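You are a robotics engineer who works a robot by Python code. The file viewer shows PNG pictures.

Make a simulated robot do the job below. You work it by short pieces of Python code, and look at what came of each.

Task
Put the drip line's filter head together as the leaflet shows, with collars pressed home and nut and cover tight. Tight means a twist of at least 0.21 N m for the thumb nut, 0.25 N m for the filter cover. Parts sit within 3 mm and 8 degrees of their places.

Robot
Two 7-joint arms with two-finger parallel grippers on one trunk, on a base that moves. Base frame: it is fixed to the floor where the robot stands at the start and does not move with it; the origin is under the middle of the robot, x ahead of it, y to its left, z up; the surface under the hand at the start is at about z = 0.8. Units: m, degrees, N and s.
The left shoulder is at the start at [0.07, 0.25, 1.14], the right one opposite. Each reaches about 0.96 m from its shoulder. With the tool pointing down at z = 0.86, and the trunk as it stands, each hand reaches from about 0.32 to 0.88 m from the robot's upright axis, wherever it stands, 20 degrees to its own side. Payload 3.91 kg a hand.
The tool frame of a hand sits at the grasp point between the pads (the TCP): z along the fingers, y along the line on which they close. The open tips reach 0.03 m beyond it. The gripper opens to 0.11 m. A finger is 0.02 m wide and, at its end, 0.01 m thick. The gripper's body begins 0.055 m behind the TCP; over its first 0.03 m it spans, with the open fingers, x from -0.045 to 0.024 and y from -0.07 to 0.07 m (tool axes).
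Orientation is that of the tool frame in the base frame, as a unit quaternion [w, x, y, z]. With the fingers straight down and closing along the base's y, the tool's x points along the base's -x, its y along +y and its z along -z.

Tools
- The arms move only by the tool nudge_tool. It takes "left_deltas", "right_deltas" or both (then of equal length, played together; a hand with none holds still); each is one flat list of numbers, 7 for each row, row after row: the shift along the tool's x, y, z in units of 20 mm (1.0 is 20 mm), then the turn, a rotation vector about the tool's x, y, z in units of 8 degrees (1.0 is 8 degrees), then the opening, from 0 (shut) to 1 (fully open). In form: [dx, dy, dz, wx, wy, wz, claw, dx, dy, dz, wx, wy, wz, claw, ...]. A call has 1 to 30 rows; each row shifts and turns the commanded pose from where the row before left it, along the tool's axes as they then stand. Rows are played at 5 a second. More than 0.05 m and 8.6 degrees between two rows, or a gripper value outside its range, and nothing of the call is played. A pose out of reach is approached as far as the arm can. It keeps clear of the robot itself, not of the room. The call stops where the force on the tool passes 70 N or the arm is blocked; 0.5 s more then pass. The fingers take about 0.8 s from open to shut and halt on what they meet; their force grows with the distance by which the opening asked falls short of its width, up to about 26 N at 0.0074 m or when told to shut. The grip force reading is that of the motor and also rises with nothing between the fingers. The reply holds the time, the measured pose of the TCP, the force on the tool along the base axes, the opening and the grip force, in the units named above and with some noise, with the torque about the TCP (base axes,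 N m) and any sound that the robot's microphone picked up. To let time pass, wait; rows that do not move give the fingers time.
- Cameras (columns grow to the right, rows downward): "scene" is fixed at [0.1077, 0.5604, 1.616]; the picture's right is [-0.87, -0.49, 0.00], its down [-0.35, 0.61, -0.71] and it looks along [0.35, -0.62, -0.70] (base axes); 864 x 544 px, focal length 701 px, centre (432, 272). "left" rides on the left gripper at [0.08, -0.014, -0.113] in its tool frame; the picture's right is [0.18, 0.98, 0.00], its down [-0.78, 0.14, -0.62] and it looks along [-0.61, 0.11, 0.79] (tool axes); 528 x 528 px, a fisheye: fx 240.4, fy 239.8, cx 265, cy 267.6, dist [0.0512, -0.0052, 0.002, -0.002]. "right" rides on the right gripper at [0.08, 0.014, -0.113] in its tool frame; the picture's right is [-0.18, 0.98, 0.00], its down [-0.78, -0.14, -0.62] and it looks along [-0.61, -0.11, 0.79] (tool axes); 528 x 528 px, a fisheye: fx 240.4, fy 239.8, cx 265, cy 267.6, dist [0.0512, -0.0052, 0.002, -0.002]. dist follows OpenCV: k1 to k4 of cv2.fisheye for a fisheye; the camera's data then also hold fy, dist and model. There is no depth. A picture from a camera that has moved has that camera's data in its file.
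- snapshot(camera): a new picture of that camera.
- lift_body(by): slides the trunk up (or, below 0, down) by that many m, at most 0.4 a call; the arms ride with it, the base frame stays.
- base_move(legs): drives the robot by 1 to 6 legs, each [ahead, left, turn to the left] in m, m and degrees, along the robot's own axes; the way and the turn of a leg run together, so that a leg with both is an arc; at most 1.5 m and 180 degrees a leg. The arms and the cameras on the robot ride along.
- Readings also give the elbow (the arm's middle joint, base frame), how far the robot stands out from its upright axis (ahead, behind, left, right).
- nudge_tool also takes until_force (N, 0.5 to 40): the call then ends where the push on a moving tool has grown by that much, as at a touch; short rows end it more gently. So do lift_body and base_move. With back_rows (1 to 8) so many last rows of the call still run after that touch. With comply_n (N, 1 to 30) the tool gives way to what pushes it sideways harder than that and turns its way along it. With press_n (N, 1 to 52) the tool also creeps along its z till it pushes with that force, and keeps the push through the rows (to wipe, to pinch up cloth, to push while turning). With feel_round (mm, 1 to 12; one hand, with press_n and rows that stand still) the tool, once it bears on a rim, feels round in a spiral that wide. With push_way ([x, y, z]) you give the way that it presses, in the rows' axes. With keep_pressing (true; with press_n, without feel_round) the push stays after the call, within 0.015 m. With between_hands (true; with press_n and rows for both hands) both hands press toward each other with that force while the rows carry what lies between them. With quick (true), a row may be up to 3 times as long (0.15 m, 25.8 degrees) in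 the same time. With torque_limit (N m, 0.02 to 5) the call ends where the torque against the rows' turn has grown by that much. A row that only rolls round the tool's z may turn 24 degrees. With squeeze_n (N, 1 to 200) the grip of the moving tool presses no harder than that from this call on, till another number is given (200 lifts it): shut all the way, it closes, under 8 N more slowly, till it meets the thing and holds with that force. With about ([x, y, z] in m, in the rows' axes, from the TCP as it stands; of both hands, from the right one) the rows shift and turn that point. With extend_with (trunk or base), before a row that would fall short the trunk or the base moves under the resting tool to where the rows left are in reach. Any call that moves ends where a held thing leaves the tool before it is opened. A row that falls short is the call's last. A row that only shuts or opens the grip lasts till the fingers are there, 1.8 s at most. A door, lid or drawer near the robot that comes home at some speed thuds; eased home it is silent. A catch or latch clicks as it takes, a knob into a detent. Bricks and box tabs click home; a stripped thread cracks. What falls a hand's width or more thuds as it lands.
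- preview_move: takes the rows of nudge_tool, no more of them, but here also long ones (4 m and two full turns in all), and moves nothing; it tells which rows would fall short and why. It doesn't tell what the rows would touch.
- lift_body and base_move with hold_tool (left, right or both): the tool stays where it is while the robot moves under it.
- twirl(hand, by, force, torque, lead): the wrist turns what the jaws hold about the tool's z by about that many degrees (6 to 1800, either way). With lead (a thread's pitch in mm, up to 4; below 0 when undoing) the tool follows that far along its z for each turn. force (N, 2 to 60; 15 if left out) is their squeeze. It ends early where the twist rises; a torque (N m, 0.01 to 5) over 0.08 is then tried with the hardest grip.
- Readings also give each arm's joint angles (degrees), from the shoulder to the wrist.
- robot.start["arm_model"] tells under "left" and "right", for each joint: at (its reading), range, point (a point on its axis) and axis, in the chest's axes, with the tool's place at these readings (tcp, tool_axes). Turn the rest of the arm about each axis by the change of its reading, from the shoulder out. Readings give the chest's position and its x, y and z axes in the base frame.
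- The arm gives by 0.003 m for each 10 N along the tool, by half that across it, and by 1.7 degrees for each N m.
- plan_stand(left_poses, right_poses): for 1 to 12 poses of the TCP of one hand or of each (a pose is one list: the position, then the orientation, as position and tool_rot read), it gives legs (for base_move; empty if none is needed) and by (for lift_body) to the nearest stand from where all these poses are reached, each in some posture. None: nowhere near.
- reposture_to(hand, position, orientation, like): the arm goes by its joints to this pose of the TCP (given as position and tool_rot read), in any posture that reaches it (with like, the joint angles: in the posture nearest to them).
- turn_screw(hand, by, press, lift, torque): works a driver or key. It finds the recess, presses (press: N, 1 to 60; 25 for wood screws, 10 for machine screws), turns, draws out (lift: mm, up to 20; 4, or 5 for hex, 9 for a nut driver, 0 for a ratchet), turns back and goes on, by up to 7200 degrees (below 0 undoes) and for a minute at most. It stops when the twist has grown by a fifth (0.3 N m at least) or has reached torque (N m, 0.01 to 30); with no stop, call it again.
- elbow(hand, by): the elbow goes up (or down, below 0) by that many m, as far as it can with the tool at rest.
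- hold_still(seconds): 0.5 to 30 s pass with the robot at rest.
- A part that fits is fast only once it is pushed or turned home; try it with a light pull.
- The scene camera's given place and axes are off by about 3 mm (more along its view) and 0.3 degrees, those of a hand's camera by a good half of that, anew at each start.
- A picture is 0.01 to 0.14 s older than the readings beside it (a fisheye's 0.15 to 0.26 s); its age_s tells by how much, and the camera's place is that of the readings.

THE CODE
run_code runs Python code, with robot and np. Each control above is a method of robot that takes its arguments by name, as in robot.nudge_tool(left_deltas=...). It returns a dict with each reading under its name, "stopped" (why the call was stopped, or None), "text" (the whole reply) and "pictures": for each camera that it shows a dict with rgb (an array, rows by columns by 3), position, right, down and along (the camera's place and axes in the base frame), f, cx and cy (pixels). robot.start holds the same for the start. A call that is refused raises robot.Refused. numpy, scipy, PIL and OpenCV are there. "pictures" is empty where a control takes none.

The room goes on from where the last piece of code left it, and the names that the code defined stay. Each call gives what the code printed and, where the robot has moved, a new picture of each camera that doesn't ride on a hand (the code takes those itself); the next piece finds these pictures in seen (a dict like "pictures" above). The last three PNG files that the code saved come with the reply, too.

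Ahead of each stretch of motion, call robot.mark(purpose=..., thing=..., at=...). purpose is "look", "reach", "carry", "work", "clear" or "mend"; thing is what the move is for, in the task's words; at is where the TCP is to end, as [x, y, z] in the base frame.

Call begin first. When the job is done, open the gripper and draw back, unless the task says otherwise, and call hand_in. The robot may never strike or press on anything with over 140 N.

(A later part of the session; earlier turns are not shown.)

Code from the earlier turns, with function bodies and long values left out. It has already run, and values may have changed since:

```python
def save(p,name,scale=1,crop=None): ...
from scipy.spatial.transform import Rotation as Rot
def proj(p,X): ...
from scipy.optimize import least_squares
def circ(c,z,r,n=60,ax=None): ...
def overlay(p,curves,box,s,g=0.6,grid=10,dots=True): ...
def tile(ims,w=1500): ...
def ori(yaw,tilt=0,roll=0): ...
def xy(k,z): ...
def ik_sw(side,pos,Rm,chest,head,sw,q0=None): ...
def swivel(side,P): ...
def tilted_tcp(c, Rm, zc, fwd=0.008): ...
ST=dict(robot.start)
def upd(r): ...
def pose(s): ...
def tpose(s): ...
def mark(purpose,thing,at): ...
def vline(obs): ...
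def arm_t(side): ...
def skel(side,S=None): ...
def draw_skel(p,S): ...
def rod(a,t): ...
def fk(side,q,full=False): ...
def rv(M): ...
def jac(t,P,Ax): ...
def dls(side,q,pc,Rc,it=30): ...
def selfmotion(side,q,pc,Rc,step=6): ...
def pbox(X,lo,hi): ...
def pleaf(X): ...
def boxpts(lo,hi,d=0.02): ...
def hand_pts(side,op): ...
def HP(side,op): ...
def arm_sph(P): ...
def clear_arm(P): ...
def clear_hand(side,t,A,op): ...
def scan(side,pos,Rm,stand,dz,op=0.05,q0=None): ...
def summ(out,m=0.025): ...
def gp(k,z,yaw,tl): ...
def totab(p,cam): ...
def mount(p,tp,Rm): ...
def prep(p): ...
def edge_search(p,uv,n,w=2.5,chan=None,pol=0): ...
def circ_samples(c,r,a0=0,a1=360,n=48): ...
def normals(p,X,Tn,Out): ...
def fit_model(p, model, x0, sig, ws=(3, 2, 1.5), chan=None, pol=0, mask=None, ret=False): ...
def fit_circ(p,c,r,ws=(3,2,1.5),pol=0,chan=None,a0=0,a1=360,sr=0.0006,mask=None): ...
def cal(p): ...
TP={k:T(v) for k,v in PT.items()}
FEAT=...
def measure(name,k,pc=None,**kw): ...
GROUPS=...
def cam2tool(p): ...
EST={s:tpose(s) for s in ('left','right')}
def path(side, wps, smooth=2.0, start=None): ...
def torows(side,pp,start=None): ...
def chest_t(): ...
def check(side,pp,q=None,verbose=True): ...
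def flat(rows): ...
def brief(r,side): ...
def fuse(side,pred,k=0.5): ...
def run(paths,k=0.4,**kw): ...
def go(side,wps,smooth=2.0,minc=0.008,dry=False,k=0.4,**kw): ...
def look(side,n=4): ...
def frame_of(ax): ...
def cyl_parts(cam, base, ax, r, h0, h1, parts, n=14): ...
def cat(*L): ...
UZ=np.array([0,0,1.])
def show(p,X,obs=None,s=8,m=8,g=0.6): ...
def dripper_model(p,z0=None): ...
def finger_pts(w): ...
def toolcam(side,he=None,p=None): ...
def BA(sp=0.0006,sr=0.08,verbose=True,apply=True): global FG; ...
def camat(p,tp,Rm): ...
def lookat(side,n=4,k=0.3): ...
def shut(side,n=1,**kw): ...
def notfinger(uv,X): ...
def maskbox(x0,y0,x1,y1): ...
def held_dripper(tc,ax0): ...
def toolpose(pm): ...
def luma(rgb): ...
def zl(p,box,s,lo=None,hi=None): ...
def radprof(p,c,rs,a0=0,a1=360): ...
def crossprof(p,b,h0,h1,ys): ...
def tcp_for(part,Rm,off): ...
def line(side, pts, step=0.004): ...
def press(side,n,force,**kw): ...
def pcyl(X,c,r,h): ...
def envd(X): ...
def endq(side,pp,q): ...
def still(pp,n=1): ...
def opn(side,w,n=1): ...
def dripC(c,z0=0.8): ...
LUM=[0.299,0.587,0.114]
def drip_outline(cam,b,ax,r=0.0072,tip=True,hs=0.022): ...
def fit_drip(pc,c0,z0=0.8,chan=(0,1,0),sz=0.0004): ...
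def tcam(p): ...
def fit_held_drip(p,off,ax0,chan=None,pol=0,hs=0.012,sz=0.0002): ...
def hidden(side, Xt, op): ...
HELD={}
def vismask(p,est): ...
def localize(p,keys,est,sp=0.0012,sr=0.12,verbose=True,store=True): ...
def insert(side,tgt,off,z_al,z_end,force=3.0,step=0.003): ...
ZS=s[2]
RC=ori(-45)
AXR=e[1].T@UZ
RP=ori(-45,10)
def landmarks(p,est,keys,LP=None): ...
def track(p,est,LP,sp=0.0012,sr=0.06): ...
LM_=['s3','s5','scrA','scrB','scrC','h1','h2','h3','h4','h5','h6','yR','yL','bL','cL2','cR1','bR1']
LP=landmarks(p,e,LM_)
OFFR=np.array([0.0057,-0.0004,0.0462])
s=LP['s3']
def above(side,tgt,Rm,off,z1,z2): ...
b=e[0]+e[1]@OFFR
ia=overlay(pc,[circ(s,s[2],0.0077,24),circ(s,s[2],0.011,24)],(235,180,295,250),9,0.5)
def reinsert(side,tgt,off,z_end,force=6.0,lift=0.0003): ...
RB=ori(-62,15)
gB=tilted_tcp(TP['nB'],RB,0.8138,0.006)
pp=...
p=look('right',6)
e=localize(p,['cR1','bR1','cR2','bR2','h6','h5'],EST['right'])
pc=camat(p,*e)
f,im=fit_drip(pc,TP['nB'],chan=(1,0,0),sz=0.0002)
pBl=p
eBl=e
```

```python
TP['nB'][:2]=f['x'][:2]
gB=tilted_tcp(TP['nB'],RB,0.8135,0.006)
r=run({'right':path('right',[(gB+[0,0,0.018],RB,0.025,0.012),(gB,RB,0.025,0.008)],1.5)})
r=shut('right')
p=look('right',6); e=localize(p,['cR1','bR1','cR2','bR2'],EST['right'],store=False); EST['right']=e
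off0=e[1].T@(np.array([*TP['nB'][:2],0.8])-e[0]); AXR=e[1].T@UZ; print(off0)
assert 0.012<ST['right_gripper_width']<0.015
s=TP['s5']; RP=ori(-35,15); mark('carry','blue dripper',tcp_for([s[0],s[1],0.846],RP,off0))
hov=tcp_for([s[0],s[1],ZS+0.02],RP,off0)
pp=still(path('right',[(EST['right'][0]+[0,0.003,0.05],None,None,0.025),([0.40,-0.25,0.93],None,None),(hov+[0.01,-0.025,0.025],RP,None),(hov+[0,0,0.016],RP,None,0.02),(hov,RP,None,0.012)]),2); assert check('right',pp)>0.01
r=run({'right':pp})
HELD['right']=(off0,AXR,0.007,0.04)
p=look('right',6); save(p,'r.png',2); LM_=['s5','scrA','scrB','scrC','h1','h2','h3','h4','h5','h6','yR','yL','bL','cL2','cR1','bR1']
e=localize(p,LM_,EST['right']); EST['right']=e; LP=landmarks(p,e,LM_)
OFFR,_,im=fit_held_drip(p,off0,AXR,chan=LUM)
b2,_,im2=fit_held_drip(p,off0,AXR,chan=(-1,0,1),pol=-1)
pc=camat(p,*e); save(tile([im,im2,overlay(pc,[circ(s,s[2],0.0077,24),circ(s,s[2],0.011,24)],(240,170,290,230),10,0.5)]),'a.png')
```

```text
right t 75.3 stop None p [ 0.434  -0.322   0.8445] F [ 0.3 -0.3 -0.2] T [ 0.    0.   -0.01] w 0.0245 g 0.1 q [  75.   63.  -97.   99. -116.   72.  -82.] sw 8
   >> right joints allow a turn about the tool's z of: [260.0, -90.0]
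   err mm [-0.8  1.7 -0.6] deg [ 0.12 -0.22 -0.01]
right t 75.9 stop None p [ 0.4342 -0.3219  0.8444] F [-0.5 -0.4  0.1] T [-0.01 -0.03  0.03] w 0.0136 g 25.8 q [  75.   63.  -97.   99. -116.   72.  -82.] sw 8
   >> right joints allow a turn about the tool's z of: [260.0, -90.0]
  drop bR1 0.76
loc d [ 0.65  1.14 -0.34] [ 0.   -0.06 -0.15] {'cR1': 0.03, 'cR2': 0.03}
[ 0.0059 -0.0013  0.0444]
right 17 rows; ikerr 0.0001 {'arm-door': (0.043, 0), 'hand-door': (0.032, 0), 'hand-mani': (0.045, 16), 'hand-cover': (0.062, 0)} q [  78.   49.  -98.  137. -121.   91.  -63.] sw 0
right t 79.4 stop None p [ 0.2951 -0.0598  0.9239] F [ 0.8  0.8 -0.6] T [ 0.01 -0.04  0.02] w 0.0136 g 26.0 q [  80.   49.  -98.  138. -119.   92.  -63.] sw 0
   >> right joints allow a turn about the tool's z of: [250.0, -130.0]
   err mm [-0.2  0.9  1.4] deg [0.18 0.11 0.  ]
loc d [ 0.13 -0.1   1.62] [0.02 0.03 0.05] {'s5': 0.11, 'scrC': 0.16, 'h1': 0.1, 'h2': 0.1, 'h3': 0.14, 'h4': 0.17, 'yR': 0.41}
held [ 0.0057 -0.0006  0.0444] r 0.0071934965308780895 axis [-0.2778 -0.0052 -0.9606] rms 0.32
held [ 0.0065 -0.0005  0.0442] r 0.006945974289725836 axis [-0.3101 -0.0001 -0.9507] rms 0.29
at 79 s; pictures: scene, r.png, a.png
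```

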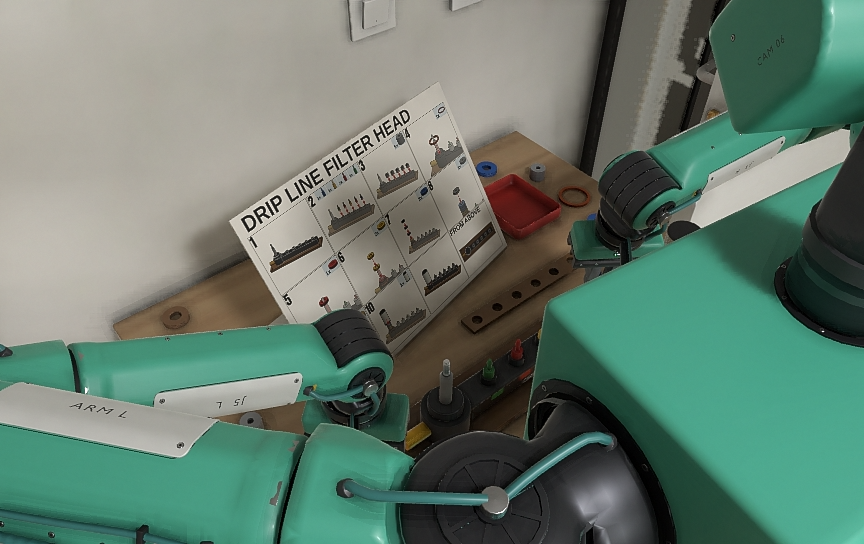

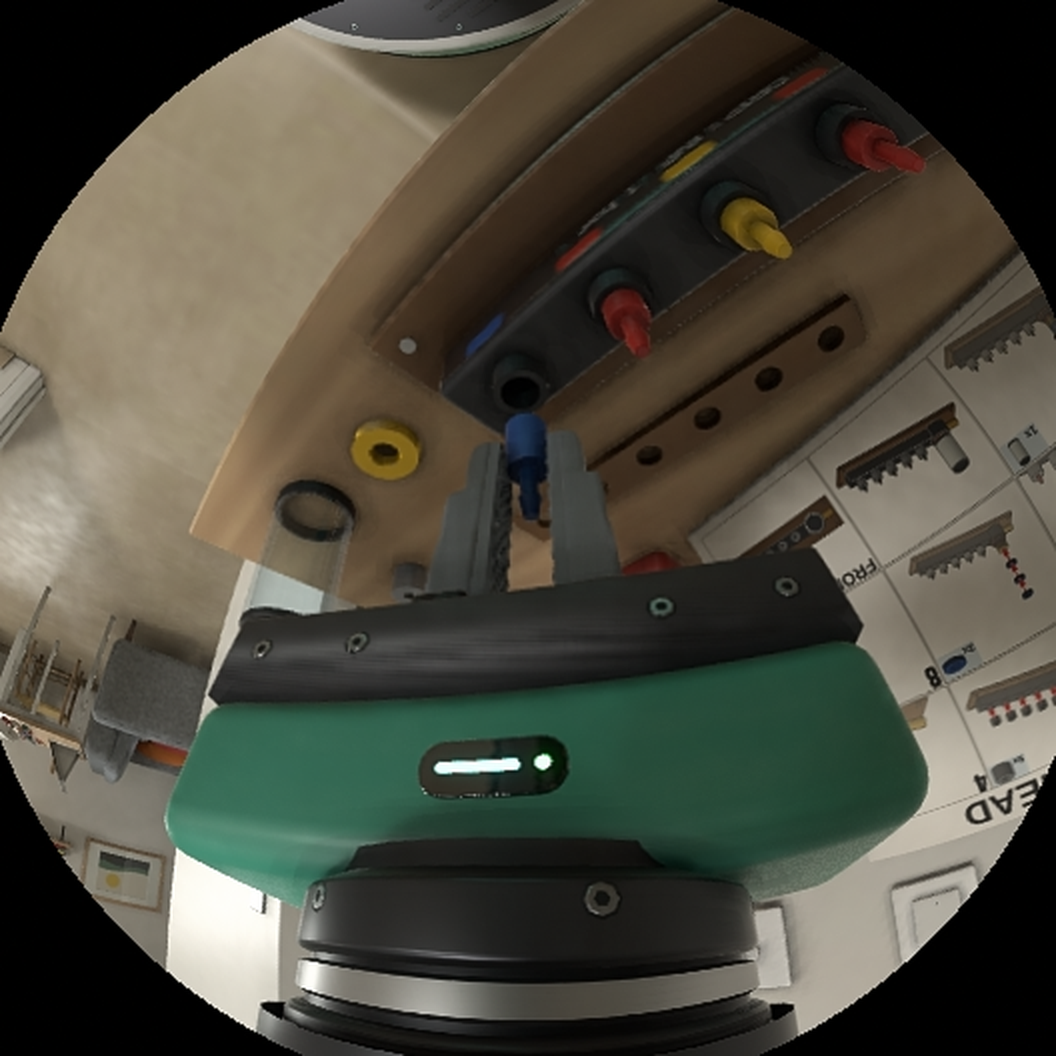

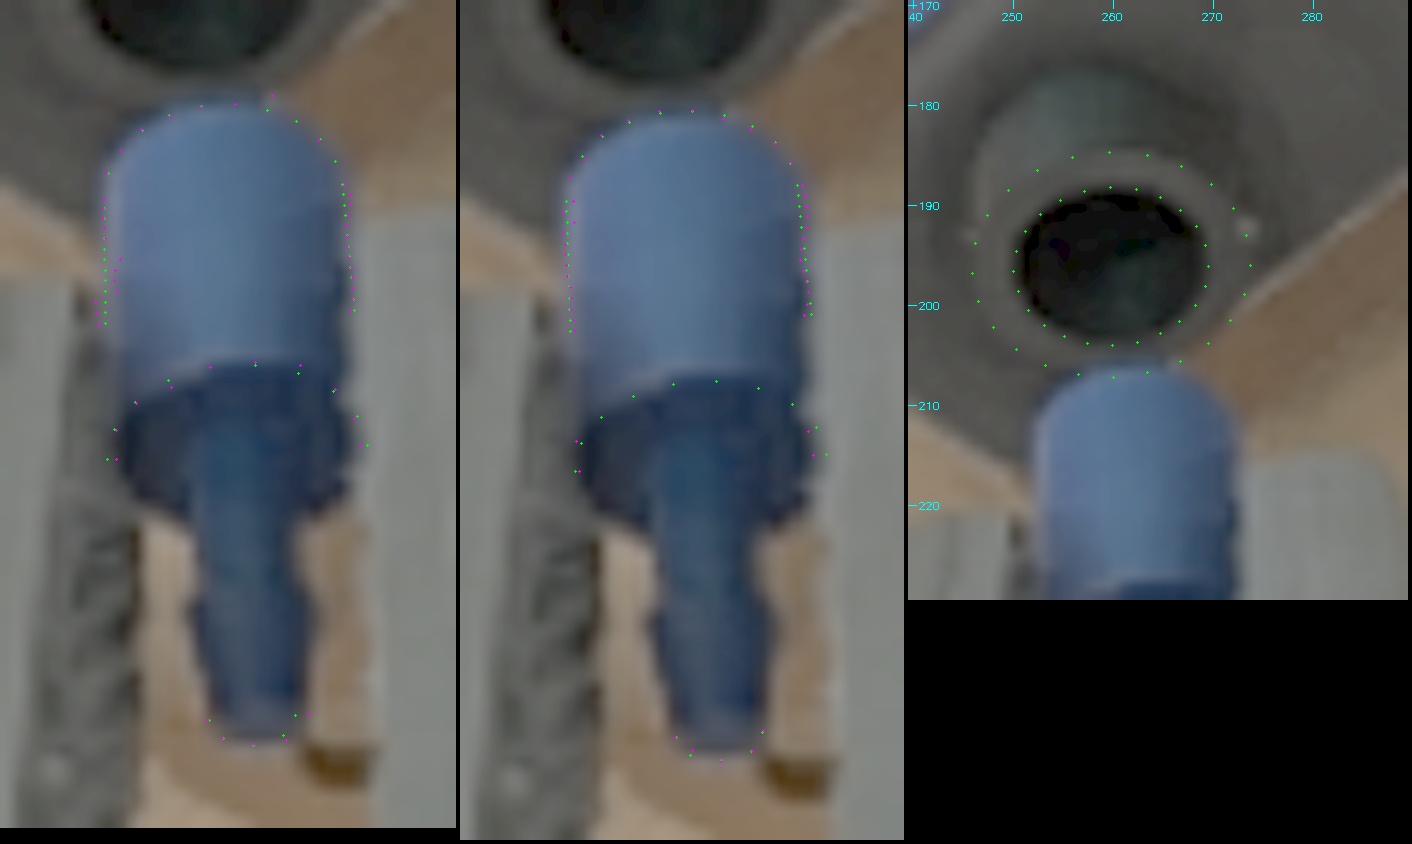

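```python
OFFR=np.array([0.0059,-0.0005,0.0444]); HELD['right']=(OFFR,AXR,0.007,0.04); s=LP['s5']
r=above('right',s,RP,OFFR,ZS+0.012,ZS+0.002)
p=look('right',6); e=track(p,EST['right'],LP); EST['right']=e; b=e[0]+e[1]@OFFR; print('bottom',b,s)
pc=camat(p,*e); ims=[overlay(pc,[circ(s,s[2],0.0075,24),circ(s,s[2],0.011,24)],(235,180,295,250),8,0.5)]
assert np.linalg.norm((b-s)[:2])<0.003
r=insert('right',s,OFFR,ZS+0.0013,0.843,force=4.0)
for i in range(2):
    p=look('right',4); e=track(p,EST['right'],LP,sr=0.15); EST['right']=e; b=e[0]+e[1]@OFFR; print('bottom',b,s)
    pc=camat(p,*e); ims.append(overlay(pc,[circ(s,s[2],0.0075,24),circ(s,s[2],0.011,24)],(235,180,295,250),8,0.5))
    if b[2]<0.85 or i==1 or np.linalg.norm((b-s)[:2])<0.0003: break
    r=reinsert('right',s,OFFR,0.843,force=4.0)
save(tile(ims),'a.png')
```

```text
right t 80.5 stop None p [ 0.2947 -0.0616  0.9043] F [-0.  -0.4  0.2] T [ 0.   -0.01  0.04] w 0.0136 g 25.8 q [  77.   49. -100.  137. -124.   90.  -62.] sw 1
   >> right joints allow a turn about the tool's z of: [250.0, -130.0]
   err mm [-0.  -0.4 -0.2] deg [-0.31 -0.05  0.06]
track d [ 0.84 -1.23 -0.45] [-0.09  0.01  0.  ] {'scrC': 0.21, 'h1': 0.26, 'h2': 0.09, 'h3': 0.07, 'h4': 0.05, 'yR': 0.29}
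bottom [ 0.3001 -0.0663  0.8596] [ 0.2992 -0.0649  0.8581]
right t 82.0 stop stopped in row 5 (right hand): the force on the tool changed by as much as was asked; the commanded pose now lies on the row's line, as far along as the tool got p [ 0.2939 -0.0598  0.9011] F [ 0.8 -0.1  0.3] T [-0.   -0.04  0.01] w 0.0136 g 26.0 q [  76.   49. -100.  137. -125.   90.  -62.] sw 1
   >> right joints allow a turn about the tool's z of: [250.0, -130.0]
   >> stopped in row 5 (right hand): the force on the tool changed by as much as was asked; the commanded pose now lies on the row's line, as far along as the tool got
   part z [ 0.2984 -0.0637  0.8567]
track d [ 0.6  -1.28  0.41] [-0.07  0.03 -0.03] {'scrC': 0.07, 'h1': 0.03, 'h2': 0.1, 'h3': 0.17, 'h4': 0.09, 'yR': 0.07}
bottom [ 0.299  -0.065   0.8571] [ 0.2992 -0.0649  0.8581]
at 82 s; pictures: scene, a.png
```

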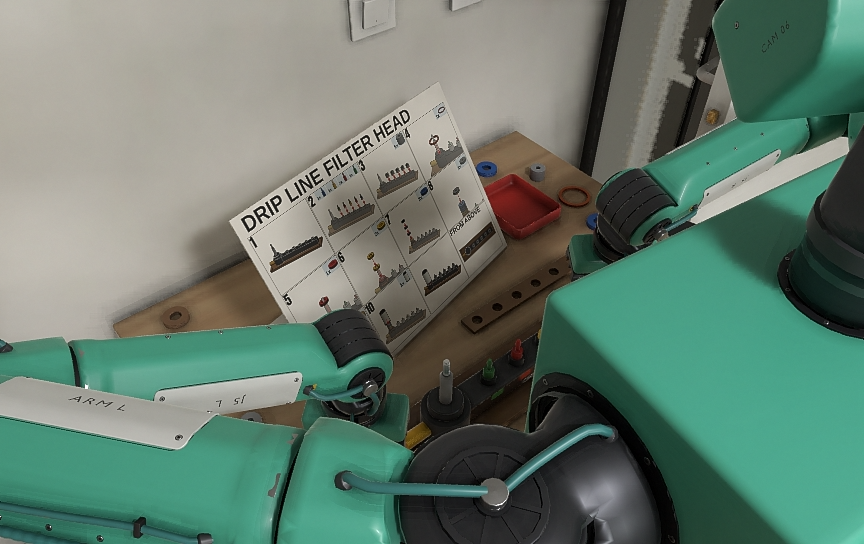

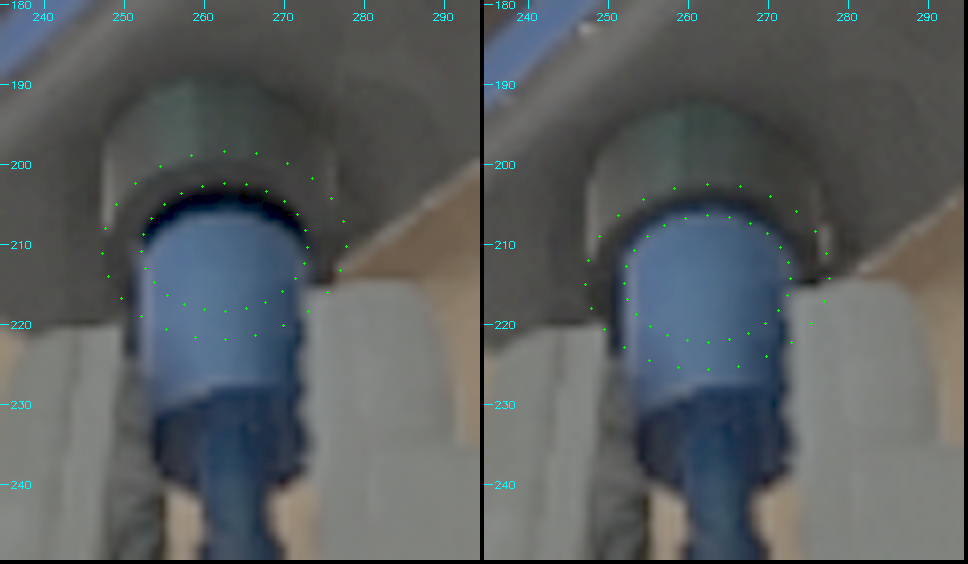

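```python
def fix_by_touch(side,off,ztouch):
    p0,Rm=EST[side]; b=p0+Rm@off; cam=p0+Rm@toolcam(side)['position']; d=cam-b; b2=b+d*(ztouch-b[2])/d[2]; return Rm.T@(b2-p0)
OFFR=fix_by_touch('right',OFFR,ZS-0.0002); print(OFFR,EST['right'][0]+EST['right'][1]@OFFR)
r=reinsert('right',s,OFFR,0.843,force=4.0)
p=look('right',4); e=track(p,EST['right'],LP,sr=0.15); EST['right']=e; b=e[0]+e[1]@OFFR; print('bottom',b,s)
pc=camat(p,*e); save(overlay(pc,[circ(s,s[2],0.0075,24),circ(s,s[2],0.011,24)],(235,180,295,250),8,0.5),'a.png')
```

```text
[ 0.0063 -0.0004  0.0435] [ 0.2985 -0.0645  0.8579]
right t 83.3 stop stopped in row 4 (right hand): the force on the tool changed by as much as was asked; the commanded pose now lies on the row's line, as far along as the tool got p [ 0.2947 -0.0612  0.9   ] F [ 0.  -1.5  0.5] T [-0.06 -0.    0.02] w 0.0136 g 25.9 q [  76.   49. -100.  136. -125.   90.  -62.] sw 1
   >> right joints allow a turn about the tool's z of: [250.0, -130.0]
   >> stopped in row 4 (right hand): the force on the tool changed by as much as was asked; the commanded pose now lies on the row's line, as far along as the tool got
   part z [ 0.2987 -0.0647  0.8564]
track d [0.34 0.11 0.54] [-0.04 -0.03 -0.04] {'scrC': 0.08, 'h1': 0.05, 'h2': 0.1, 'h3': 0.11, 'h4': 0.15, 'yR': 0.09}
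bottom [ 0.2991 -0.0646  0.8569] [ 0.2992 -0.0649  0.8581]
at 83 s; pictures: scene, a.png
```

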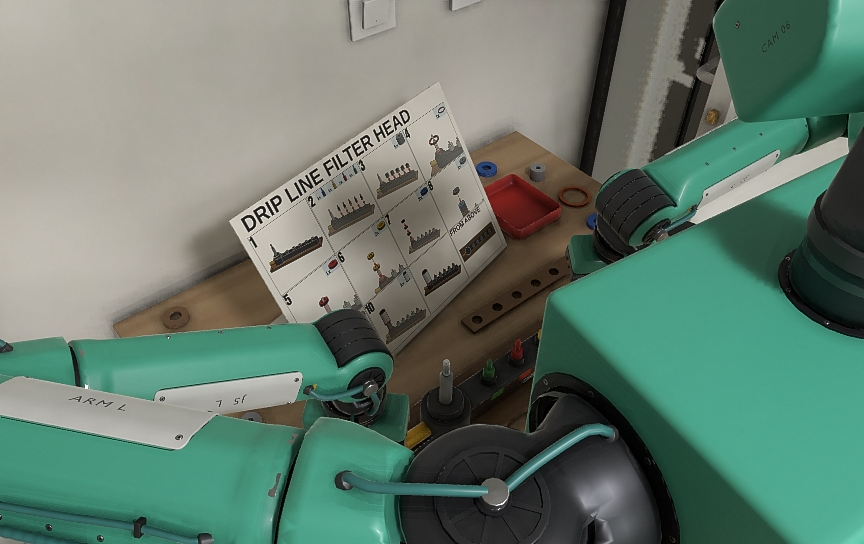

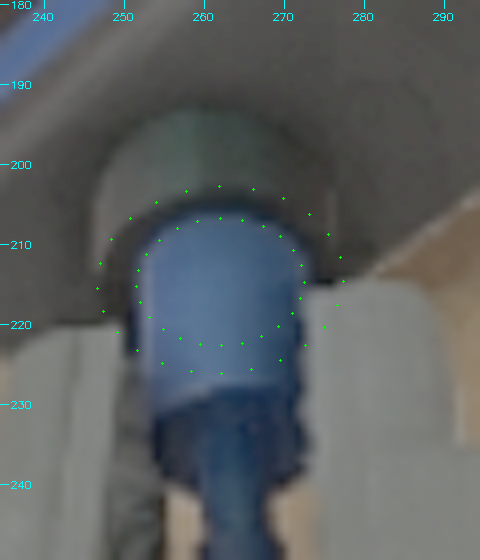

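```python
p0,Rm=EST['right']
pp=line('right',[p0+[0.0001,-0.0004,-0.001],p0+[0.0001,-0.0004,-0.0135]],0.003)
r=run({'right':pp},until_force=9.0,comply_n=2)
p=look('right',4); e=track(p,EST['right'],LP,sr=0.15); EST['right']=e; b=e[0]+e[1]@OFFR; print('bottom',b,s)
pc=camat(p,*e); save(overlay(pc,[circ(s,s[2],0.0075,24),circ(s,s[2],0.011,24)],(235,180,295,250),8,0.5),'a.png')
```

```text
right t 84.8 stop None p [ 0.2936 -0.061   0.89  ] F [0.8 0.2 7.4] T [-0.03 -0.06 -0.01] w 0.0136 g 25.9 q [  75.   49. -101.  136. -127.   89.  -62.] sw 1
   >> right joints allow a turn about the tool's z of: [260.0, -130.0]
   err mm [-1.5  0.5  3. ] deg [ 0.02 -0.09  0.05]
track d [0.23 0.33 2.16] [-0.03  0.02 -0.07] {'scrC': 0.12, 'h1': 0.14, 'h2': 0.1, 'h3': 0.08, 'h4': 0.17, 'yR': 0.15}
bottom [ 0.2988 -0.0645  0.8468] [ 0.2992 -0.0649  0.8581]
at 85 s; pictures: scene, a.png
```

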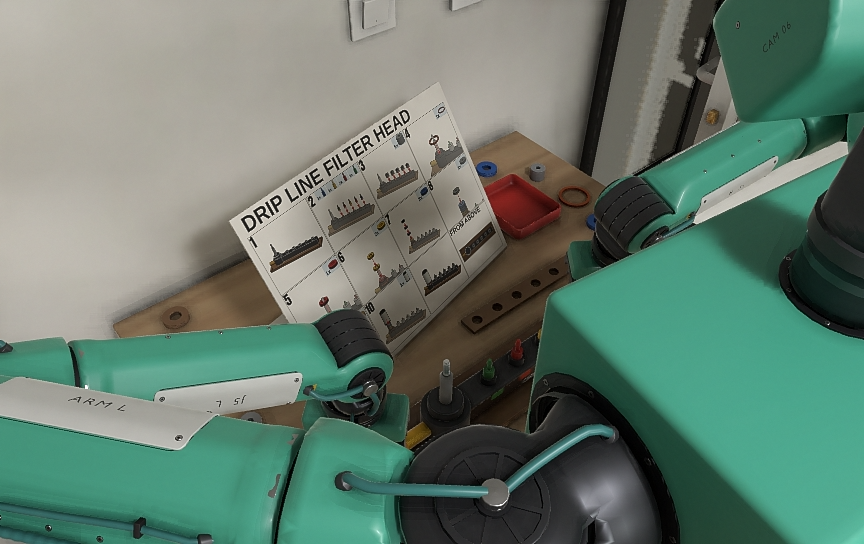

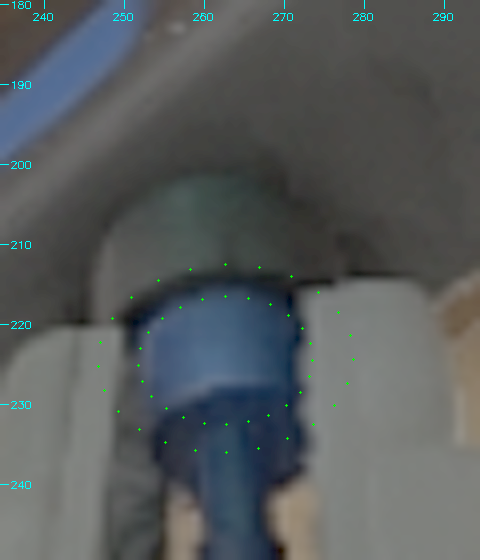

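```python
HELD['right']=None; EST['right']=(EST['right'][0]-[0,0,0.002],EST['right'][1])
mark('clear','blue dripper',EST['right'][0]+[0,0,0.045])
r=opn('right',0.026)
EST['left']=tpose('left')
pl=look('left',6); LML=['scrA','scrB','yL','bL','cL1','cL2','nut','plate','rL']
e=localize(pl,LML,EST['left']); EST['left']=e; pc=camat(pl,*e)
def collar_outline(cam,b,ax,r,h,rh,parts='sbt'):
    u,v=frame_of(ax); t=np.linspace(0,2*np.pi,24,endpoint=False)[:,None]; o=np.cos(t)*u+np.sin(t)*v
    return cat(cyl_parts(cam,b,ax,r,0,h,parts,16),(b+ax*h+rh*o,-np.sin(t)*u+np.cos(t)*v,o))
def fit_collar(pc,c0,mask=None):
    cam=pc['position']; m=lambda x:collar_outline(cam,np.array([x[0],x[1],x[2]]),UZ,x[3],x[4],x[5],'sbtn')
    f=fit_model(pc,m,[c0[0],c0[1],0.8003,0.0148,0.022,0.0041],[.003,.003,.0005,.0006,.001,.0004],chan=LUM,mask=mask); print('collar',f['x'],round(f['rms'],2)); return f,show(pc,m(f['x'])[0],f['obs'],9,g=0.6)
f,im=fit_collar(pc,TP['cL1']); f2,im2=fit_collar(camat(pBl,*eBl),TP['cR1']); f3,im3=fit_collar(camat(pBl,*eBl),TP['cR2'])
save(tile([im,im2,im3]),'a.png'); save(pl,'l.png',2); print(TP['cL1'],TP['cR1'],TP['cR2'])
```

```text
right t 86.0 stop None p [ 0.2944 -0.0619  0.8888] F [-0.2 -0.2  1. ] T [ 0.    0.   -0.03] w 0.0257 g 0.0 q [  75.   48. -101.  136. -127.   90.  -62.] sw 1
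   >> right joints allow a turn about the tool's z of: [260.0, -130.0]
loc d [ 1.51 -0.89  1.78] [-0.01 -0.    0.01] {'scrB': 0.09, 'bL': 0.12, 'cL1': 0.38, 'nut': 0.49}
collar [0.2941 0.3491 0.8003 0.0145 0.0214 0.0039] 0.27
collar [ 0.3859 -0.2754  0.8003  0.0136  0.0291  0.0042] 0.37
collar [ 0.6197 -0.2785  0.8003  0.0143  0.0227  0.0042] 0.24
[0.2938 0.3493 0.8231] [ 0.3853 -0.2776  0.823 ] [ 0.6196 -0.2784  0.823 ]
at 86 s; pictures: scene, a.png, l.png
```

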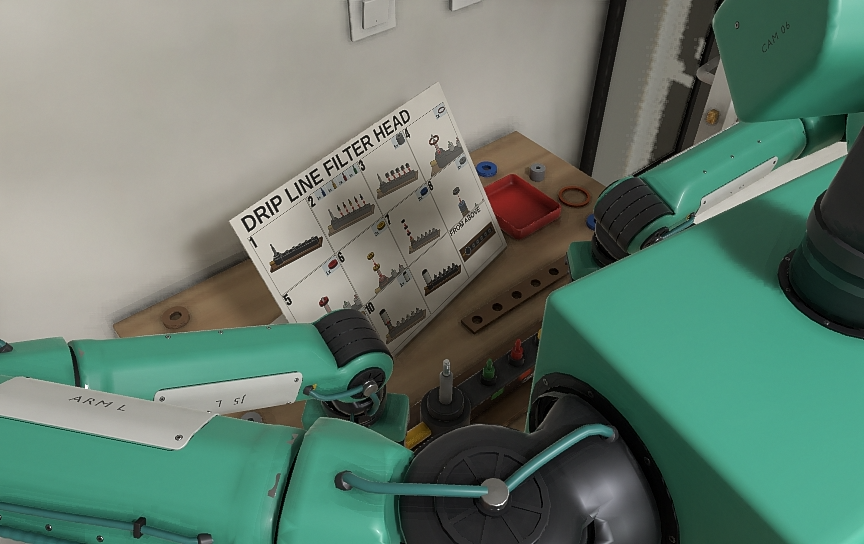

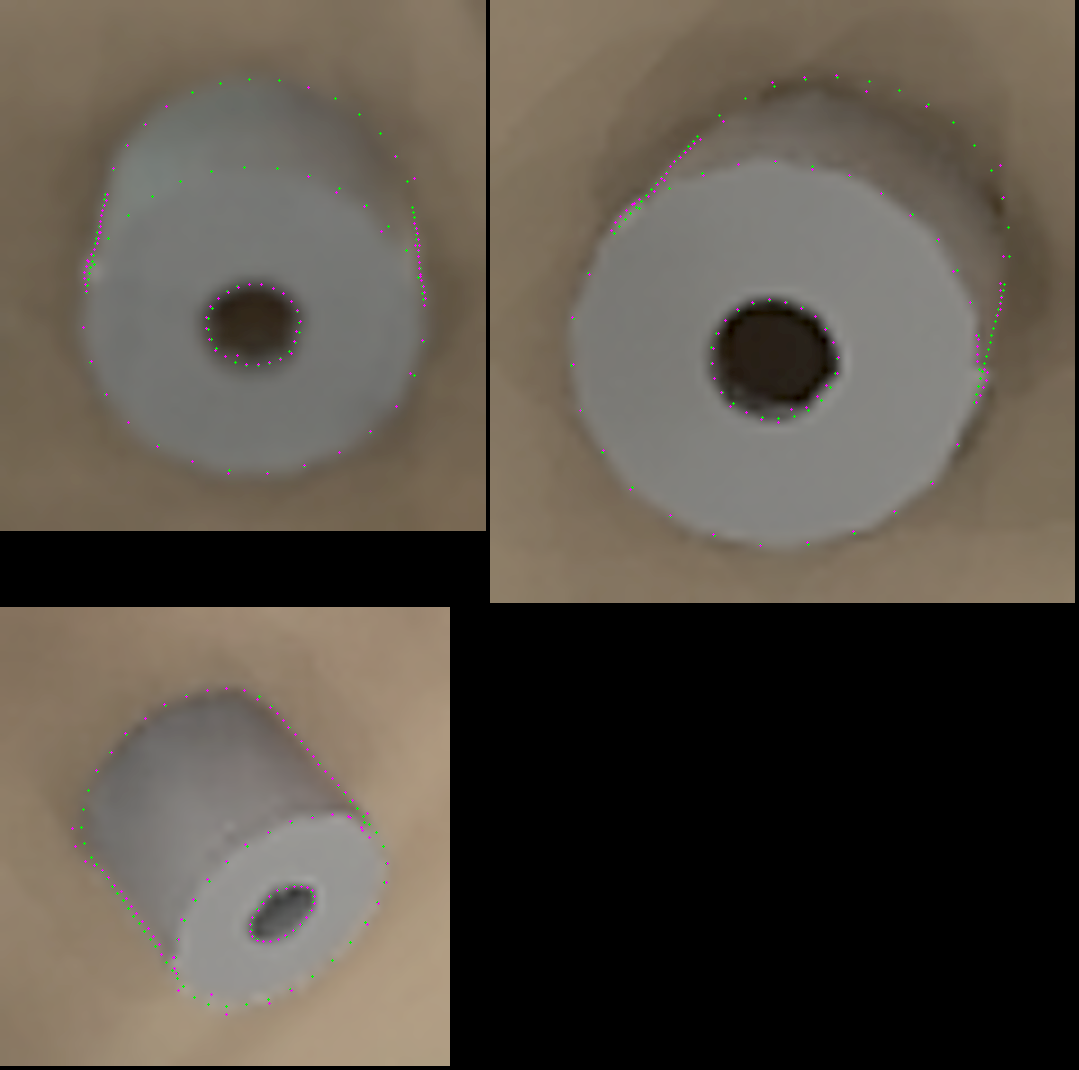

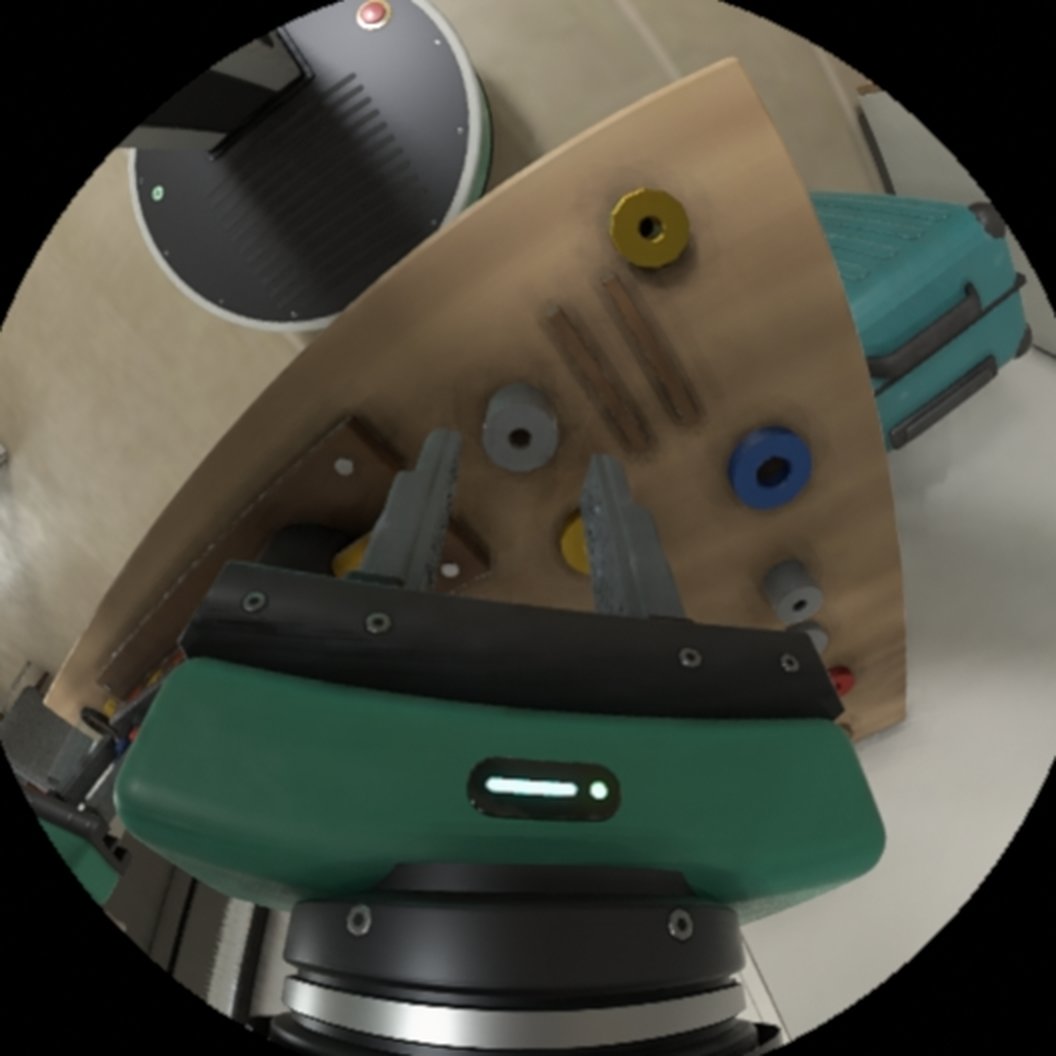

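```python
cl=f['x'][:2]; RR=ori(-35)
gL=np.array([*cl,0.8365])
ppL=path('left',[(gL+[0,0,0.015],RC,0.042,0.015),(gL,RC,0.04,0.008)],1.5); check('left',ppL)
ppR=still(path('right',[(EST['right'][0]+[0,0,0.042],None,None,0.02),([0.37,-0.17,0.94],ori(-35,5),0.042),(xy('cR1',0.91),RR,None,0.03),(xy('cR1',0.875),RR,None,0.02)]),2); assert check('right',ppR)>0.01
mark('reach','collars',gL)
r=run({'left':ppL,'right':ppR})
r=shut('left')
p=look('left',6); e=localize(p,[k for k in LML if k!='cL1'],EST['left'],store=False); EST['left']=e
off0=e[1].T@(np.array([*cl,0.8005])-e[0]); print(off0)
def fit_held_collar(p,off,ax0,op):
    tc=tcam(p); cam=tc['position']; u,v=frame_of(ax0); side=p['cam']; hh=HELD.get(side); HELD[side]=None
    def m(x): return collar_outline(cam,off+x[0]*u+x[1]*v+x[2]*ax0,ax0,x[3],0.0225,x[4],'bt')
    mk=lambda uv,X:1.0*(np.abs(X[:,1])<0.0115)
    f=fit_model(tc,m,[0,0,0,0.0144,0.0041],[.003,.002,.0003,.0002,.0004],chan=LUM,mask=mk); x=f['x']; HELD[side]=hh
    b=off+x[0]*u+x[1]*v+x[2]*ax0; print('held',b,x[3:],round(f['rms'],2)); return b,show(tc,m(x)[0],f['obs'],8,g=0.6)
OFFL,im=fit_held_collar(p,off0,-UZ,0.029); save(im,'a.png')
```

```text
left 6 rows; ikerr 0.0002 {'hand-spindle': (0.047, 2), 'hand-fbase': (0.031, 5)} q [  90.   49. -128.  134. -118.   64. -125.] sw 19
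right 16 rows; ikerr 0.0001 {'arm-door': (0.055, 11), 'hand-door': (0.042, 11), 'hand-mani': (0.016, 0), 'hand-cover': (0.039, 9)} q [  78.   67.  -96.  105.  -99.   74. -113.] sw 7
left t 89.5 stop None p [0.2931 0.3495 0.8372] F [ 0.4 -0.9  0.2] T [-0.02 -0.02  0.  ] w 0.0405 g 0.1 q [  88.   50. -126.  135. -120.   65. -125.] sw 18
   >> left joints allow a turn about the tool's z of: [50.0, -310.0]
   >> right joints allow a turn about the tool's z of: [280.0, -60.0]
   err mm [-1.1  0.5  0.7] deg [-0.09  0.14  0.09]
right t 89.5 stop None p [ 0.3851 -0.2773  0.8737] F [0.6 0.7 0.3] T [ 0.02  0.01 -0.01] w 0.0419 g 0.1 q [  75.   67.  -94.  105. -101.   75. -113.] sw 6
   >> left joints allow a turn about the tool's z of: [50.0, -310.0]
   >> right joints allow a turn about the tool's z of: [280.0, -60.0]
   err mm [-0.2  0.2 -1.3] deg [-0.11  0.01  0.38]
left t 90.0 stop None p [0.2931 0.3496 0.8374] F [ 0.1  0.  -0.1] T [-0.01  0.02  0.06] w 0.0279 g 26.2 q [  88.   50. -126.  135. -120.   65. -125.] sw 18
   >> left joints allow a turn about the tool's z of: [50.0, -310.0]
loc d [ 0.32 -1.17  0.53] [-0.01 -0.02  0.1 ] {'scrB': 0.05, 'bL': 0.14, 'nut': 0.22}
[0.0005 0.0009 0.037 ]
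held [ 0.0005 -0.      0.037 ] [0.0144 0.0043] 0.24
at 90 s; pictures: scene, a.png
```

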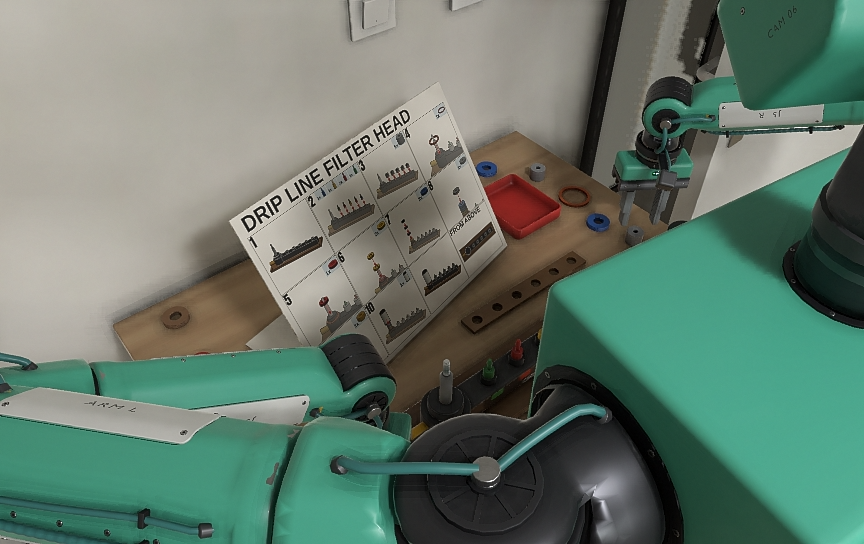

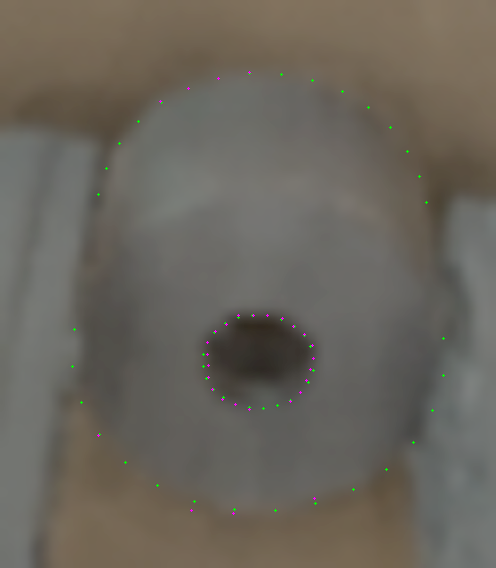

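```python
HELD['left']=(OFFL,-UZ,0.0145,0.0225); s=TP['s1']
mark('carry','collar',tcp_for([s[0],s[1],0.849],RC,OFFL))
hov=tcp_for([s[0],s[1],0.893],RC,OFFL)
pp=still(path('left',[(EST['left'][0]+[0,0,0.04],None,None,0.022),([0.35,0.285,0.94],None,None),([0.355,0.19,0.952],None,None),(hov+[0,0,0.018],RC,None,0.025),(hov,RC,None,0.012)]),2); assert check('left',pp)>0.01
r=run({'left':pp})
p=look('left',6); save(p,'l.png',2)
LML=['scrA','scrB','scrC','yL','bL','cL2','nut','plate','h1','h2','h3','yR']
e=localize(p,LML,EST['left']); EST['left']=e; LP=landmarks(p,e,LML); pc=camat(p,*e)
C=[circ(s,ZS,0.011,30),circ(s,0.846,0.011,30),dripC(TP['s2'],0.846),circ(TP['s2'],ZS,0.011,30)]
save(overlay(pc,C,(190,165,310,275),9,0.5),'a.png'); pC1=p; eC1=e
```

```text
left 16 rows; ikerr 0.0001 {'hand-leaf': (0.078, 4), 'hand-mani': (0.054, 15), 'hand-spindle': (0.021, 3), 'hand-fbase': (0.036, 0)} q [  95.   17. -111.  122.  -96.   71. -112.] sw 14
left t 93.3 stop None p [0.2995 0.1444 0.9283] F [-0.1  0.2  0.7] T [-0.01  0.03 -0.01] w 0.0279 g 26.2 q [  94.   17. -110.  123.  -98.   72. -111.] sw 13
   >> left joints allow a turn about the tool's z of: [60.0, -290.0]
   err mm [-0.2  2.1 -1.7] deg [ 0.02  0.11 -0.32]
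loc d [-0.88 -0.64 -0.17] [-0.02  0.03 -0.17] {'scrA': 0.02, 'scrB': 0.04, 'yL': 0.12, 'cL2': 0.06, 'plate': 0.03}
at 93 s; pictures: scene, l.png, a.png
```

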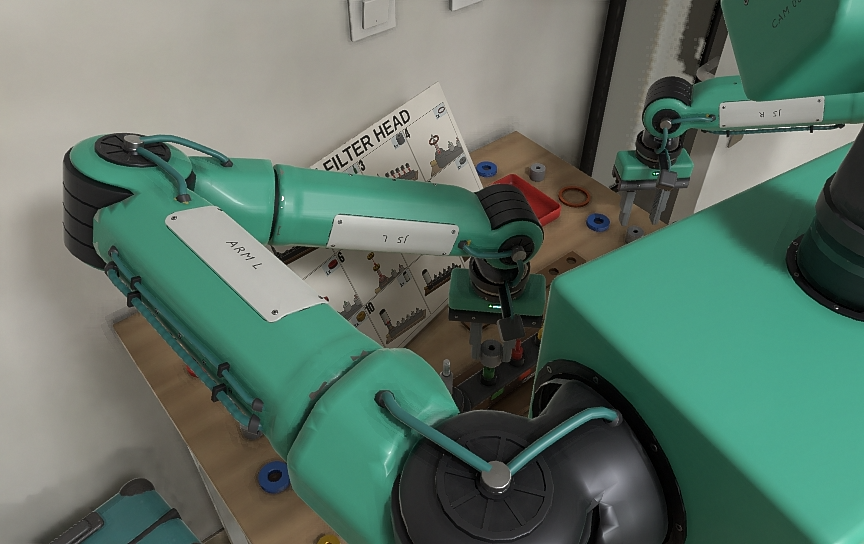

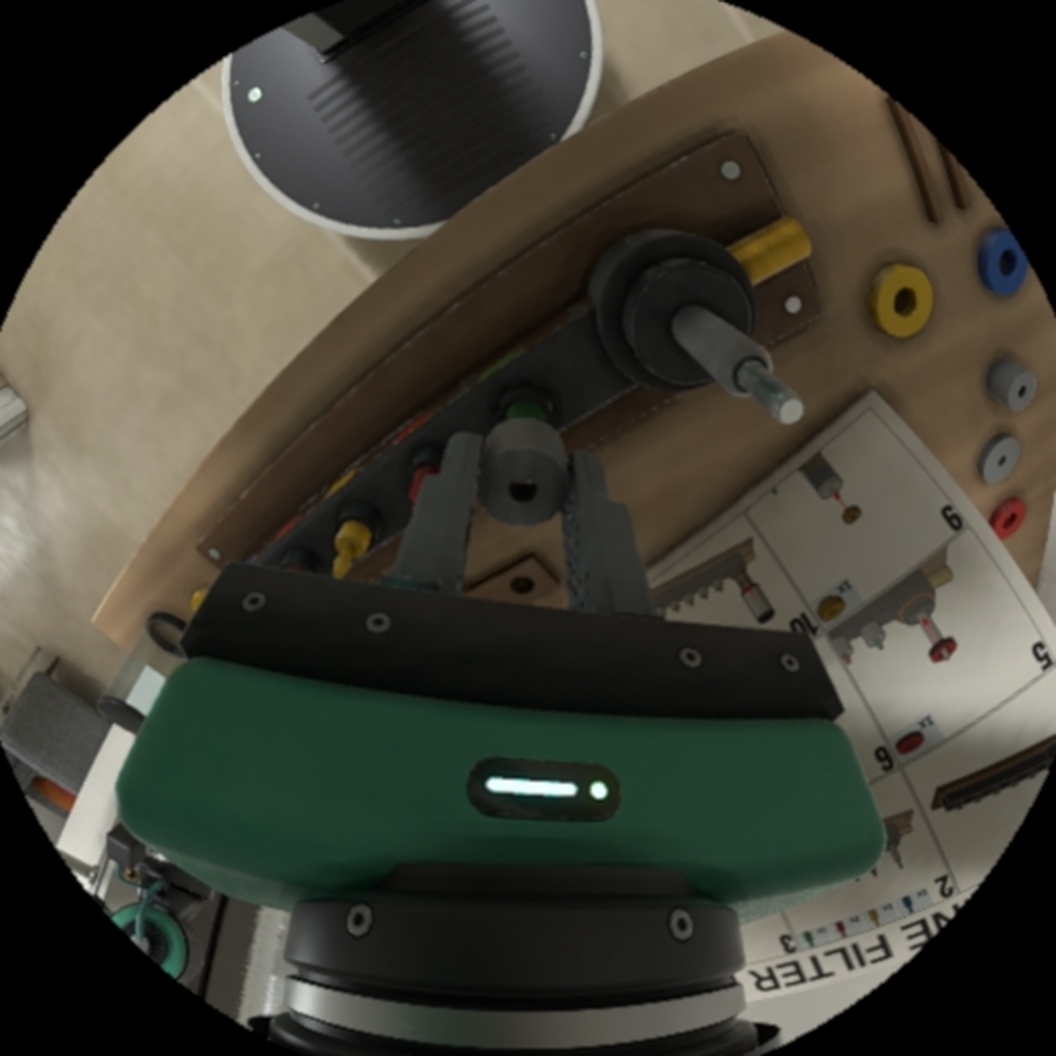

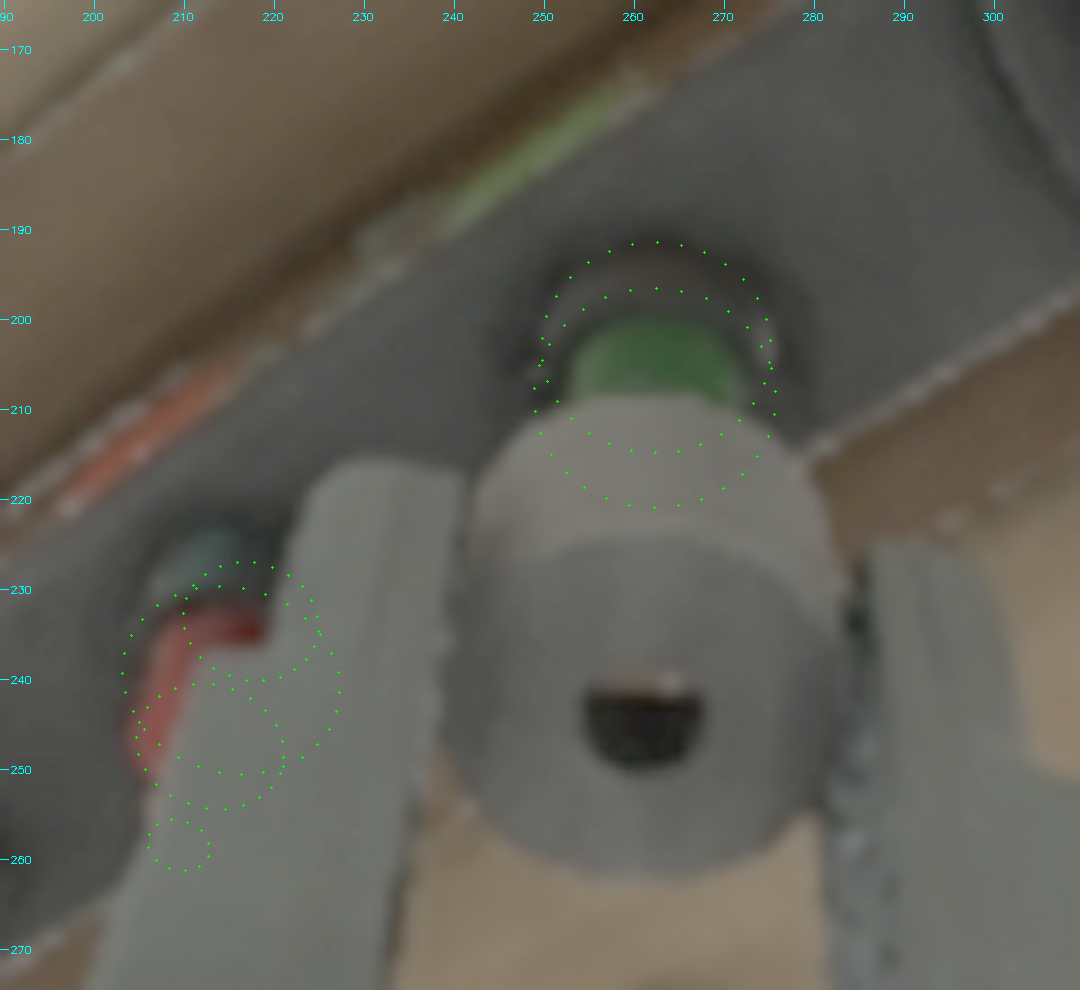

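```python
r=above('left',s,RC,OFFL,0.880,0.8695)
p=look('left',6); e=track(p,EST['left'],LP); EST['left']=e; b=e[0]+e[1]@OFFL; print('bottom',b,s)
pc=camat(p,*e); ims=[overlay(pc,[circ(s,ZS,0.011,30),circ(s,0.846,0.011,30)],(230,185,295,270),8,0.5)]
assert np.linalg.norm((b-s)[:2])<0.003
r=insert('left',s,OFFL,0.867,0.843,force=6.0)
p=look('left',4); e=track(p,EST['left'],LP,sr=0.15); EST['left']=e; b=e[0]+e[1]@OFFL; print('bottom',b,s)
pc=camat(p,*e); ims.append(overlay(pc,[circ(s,ZS,0.011,30),circ(s,0.846,0.011,30)],(230,185,295,270),8,0.5)); save(tile(ims),'a.png')
```

```text
left t 94.4 stop None p [0.3001 0.1443 0.9053] F [0.4 0.4 0.3] T [ 0.   -0.01  0.  ] w 0.0279 g 26.3 q [  92.   17. -112.  122. -100.   71. -111.] sw 13
   >> left joints allow a turn about the tool's z of: [60.0, -300.0]
   err mm [ 0.5  2.  -1.2] deg [0.27 0.18 0.25]
track d [ 0.79 -0.11  0.37] [-0.    0.    0.05] {'scrA': 0.07, 'scrB': 0.06, 'yL': 0.04, 'plate': 0.1}
bottom [0.3001 0.1427 0.8698] [0.2993 0.1426 0.8581]
left t 97.0 stop stopped in row 10 (left hand): the force on the tool changed by as much as was asked; the commanded pose now lies on the row's line, as far along as the tool got p [0.2997 0.1429 0.8865] F [3.  0.1 2.5] T [-0.06 -0.    0.  ] w 0.0279 g 25.6 q [  90.   17. -113.  121. -102.   70. -110.] sw 13
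   >> left joints allow a turn about the tool's z of: [60.0, -300.0]
   >> heard: snap
   >> stopped in row 10 (left hand): the force on the tool changed by as much as was asked; the commanded pose now lies on the row's line, as far along as the tool got
   part z [0.2993 0.1431 0.8495]
track d [ 0.09 -0.91  0.71] [-0.02 -0.01  0.07] {'scrA': 0.07, 'scrB': 0.06, 'yL': 0.09, 'plate': 0.06}
bottom [0.2994 0.1422 0.8503] [0.2993 0.1426 0.8581]
at 97 s; pictures: scene, a.png
```

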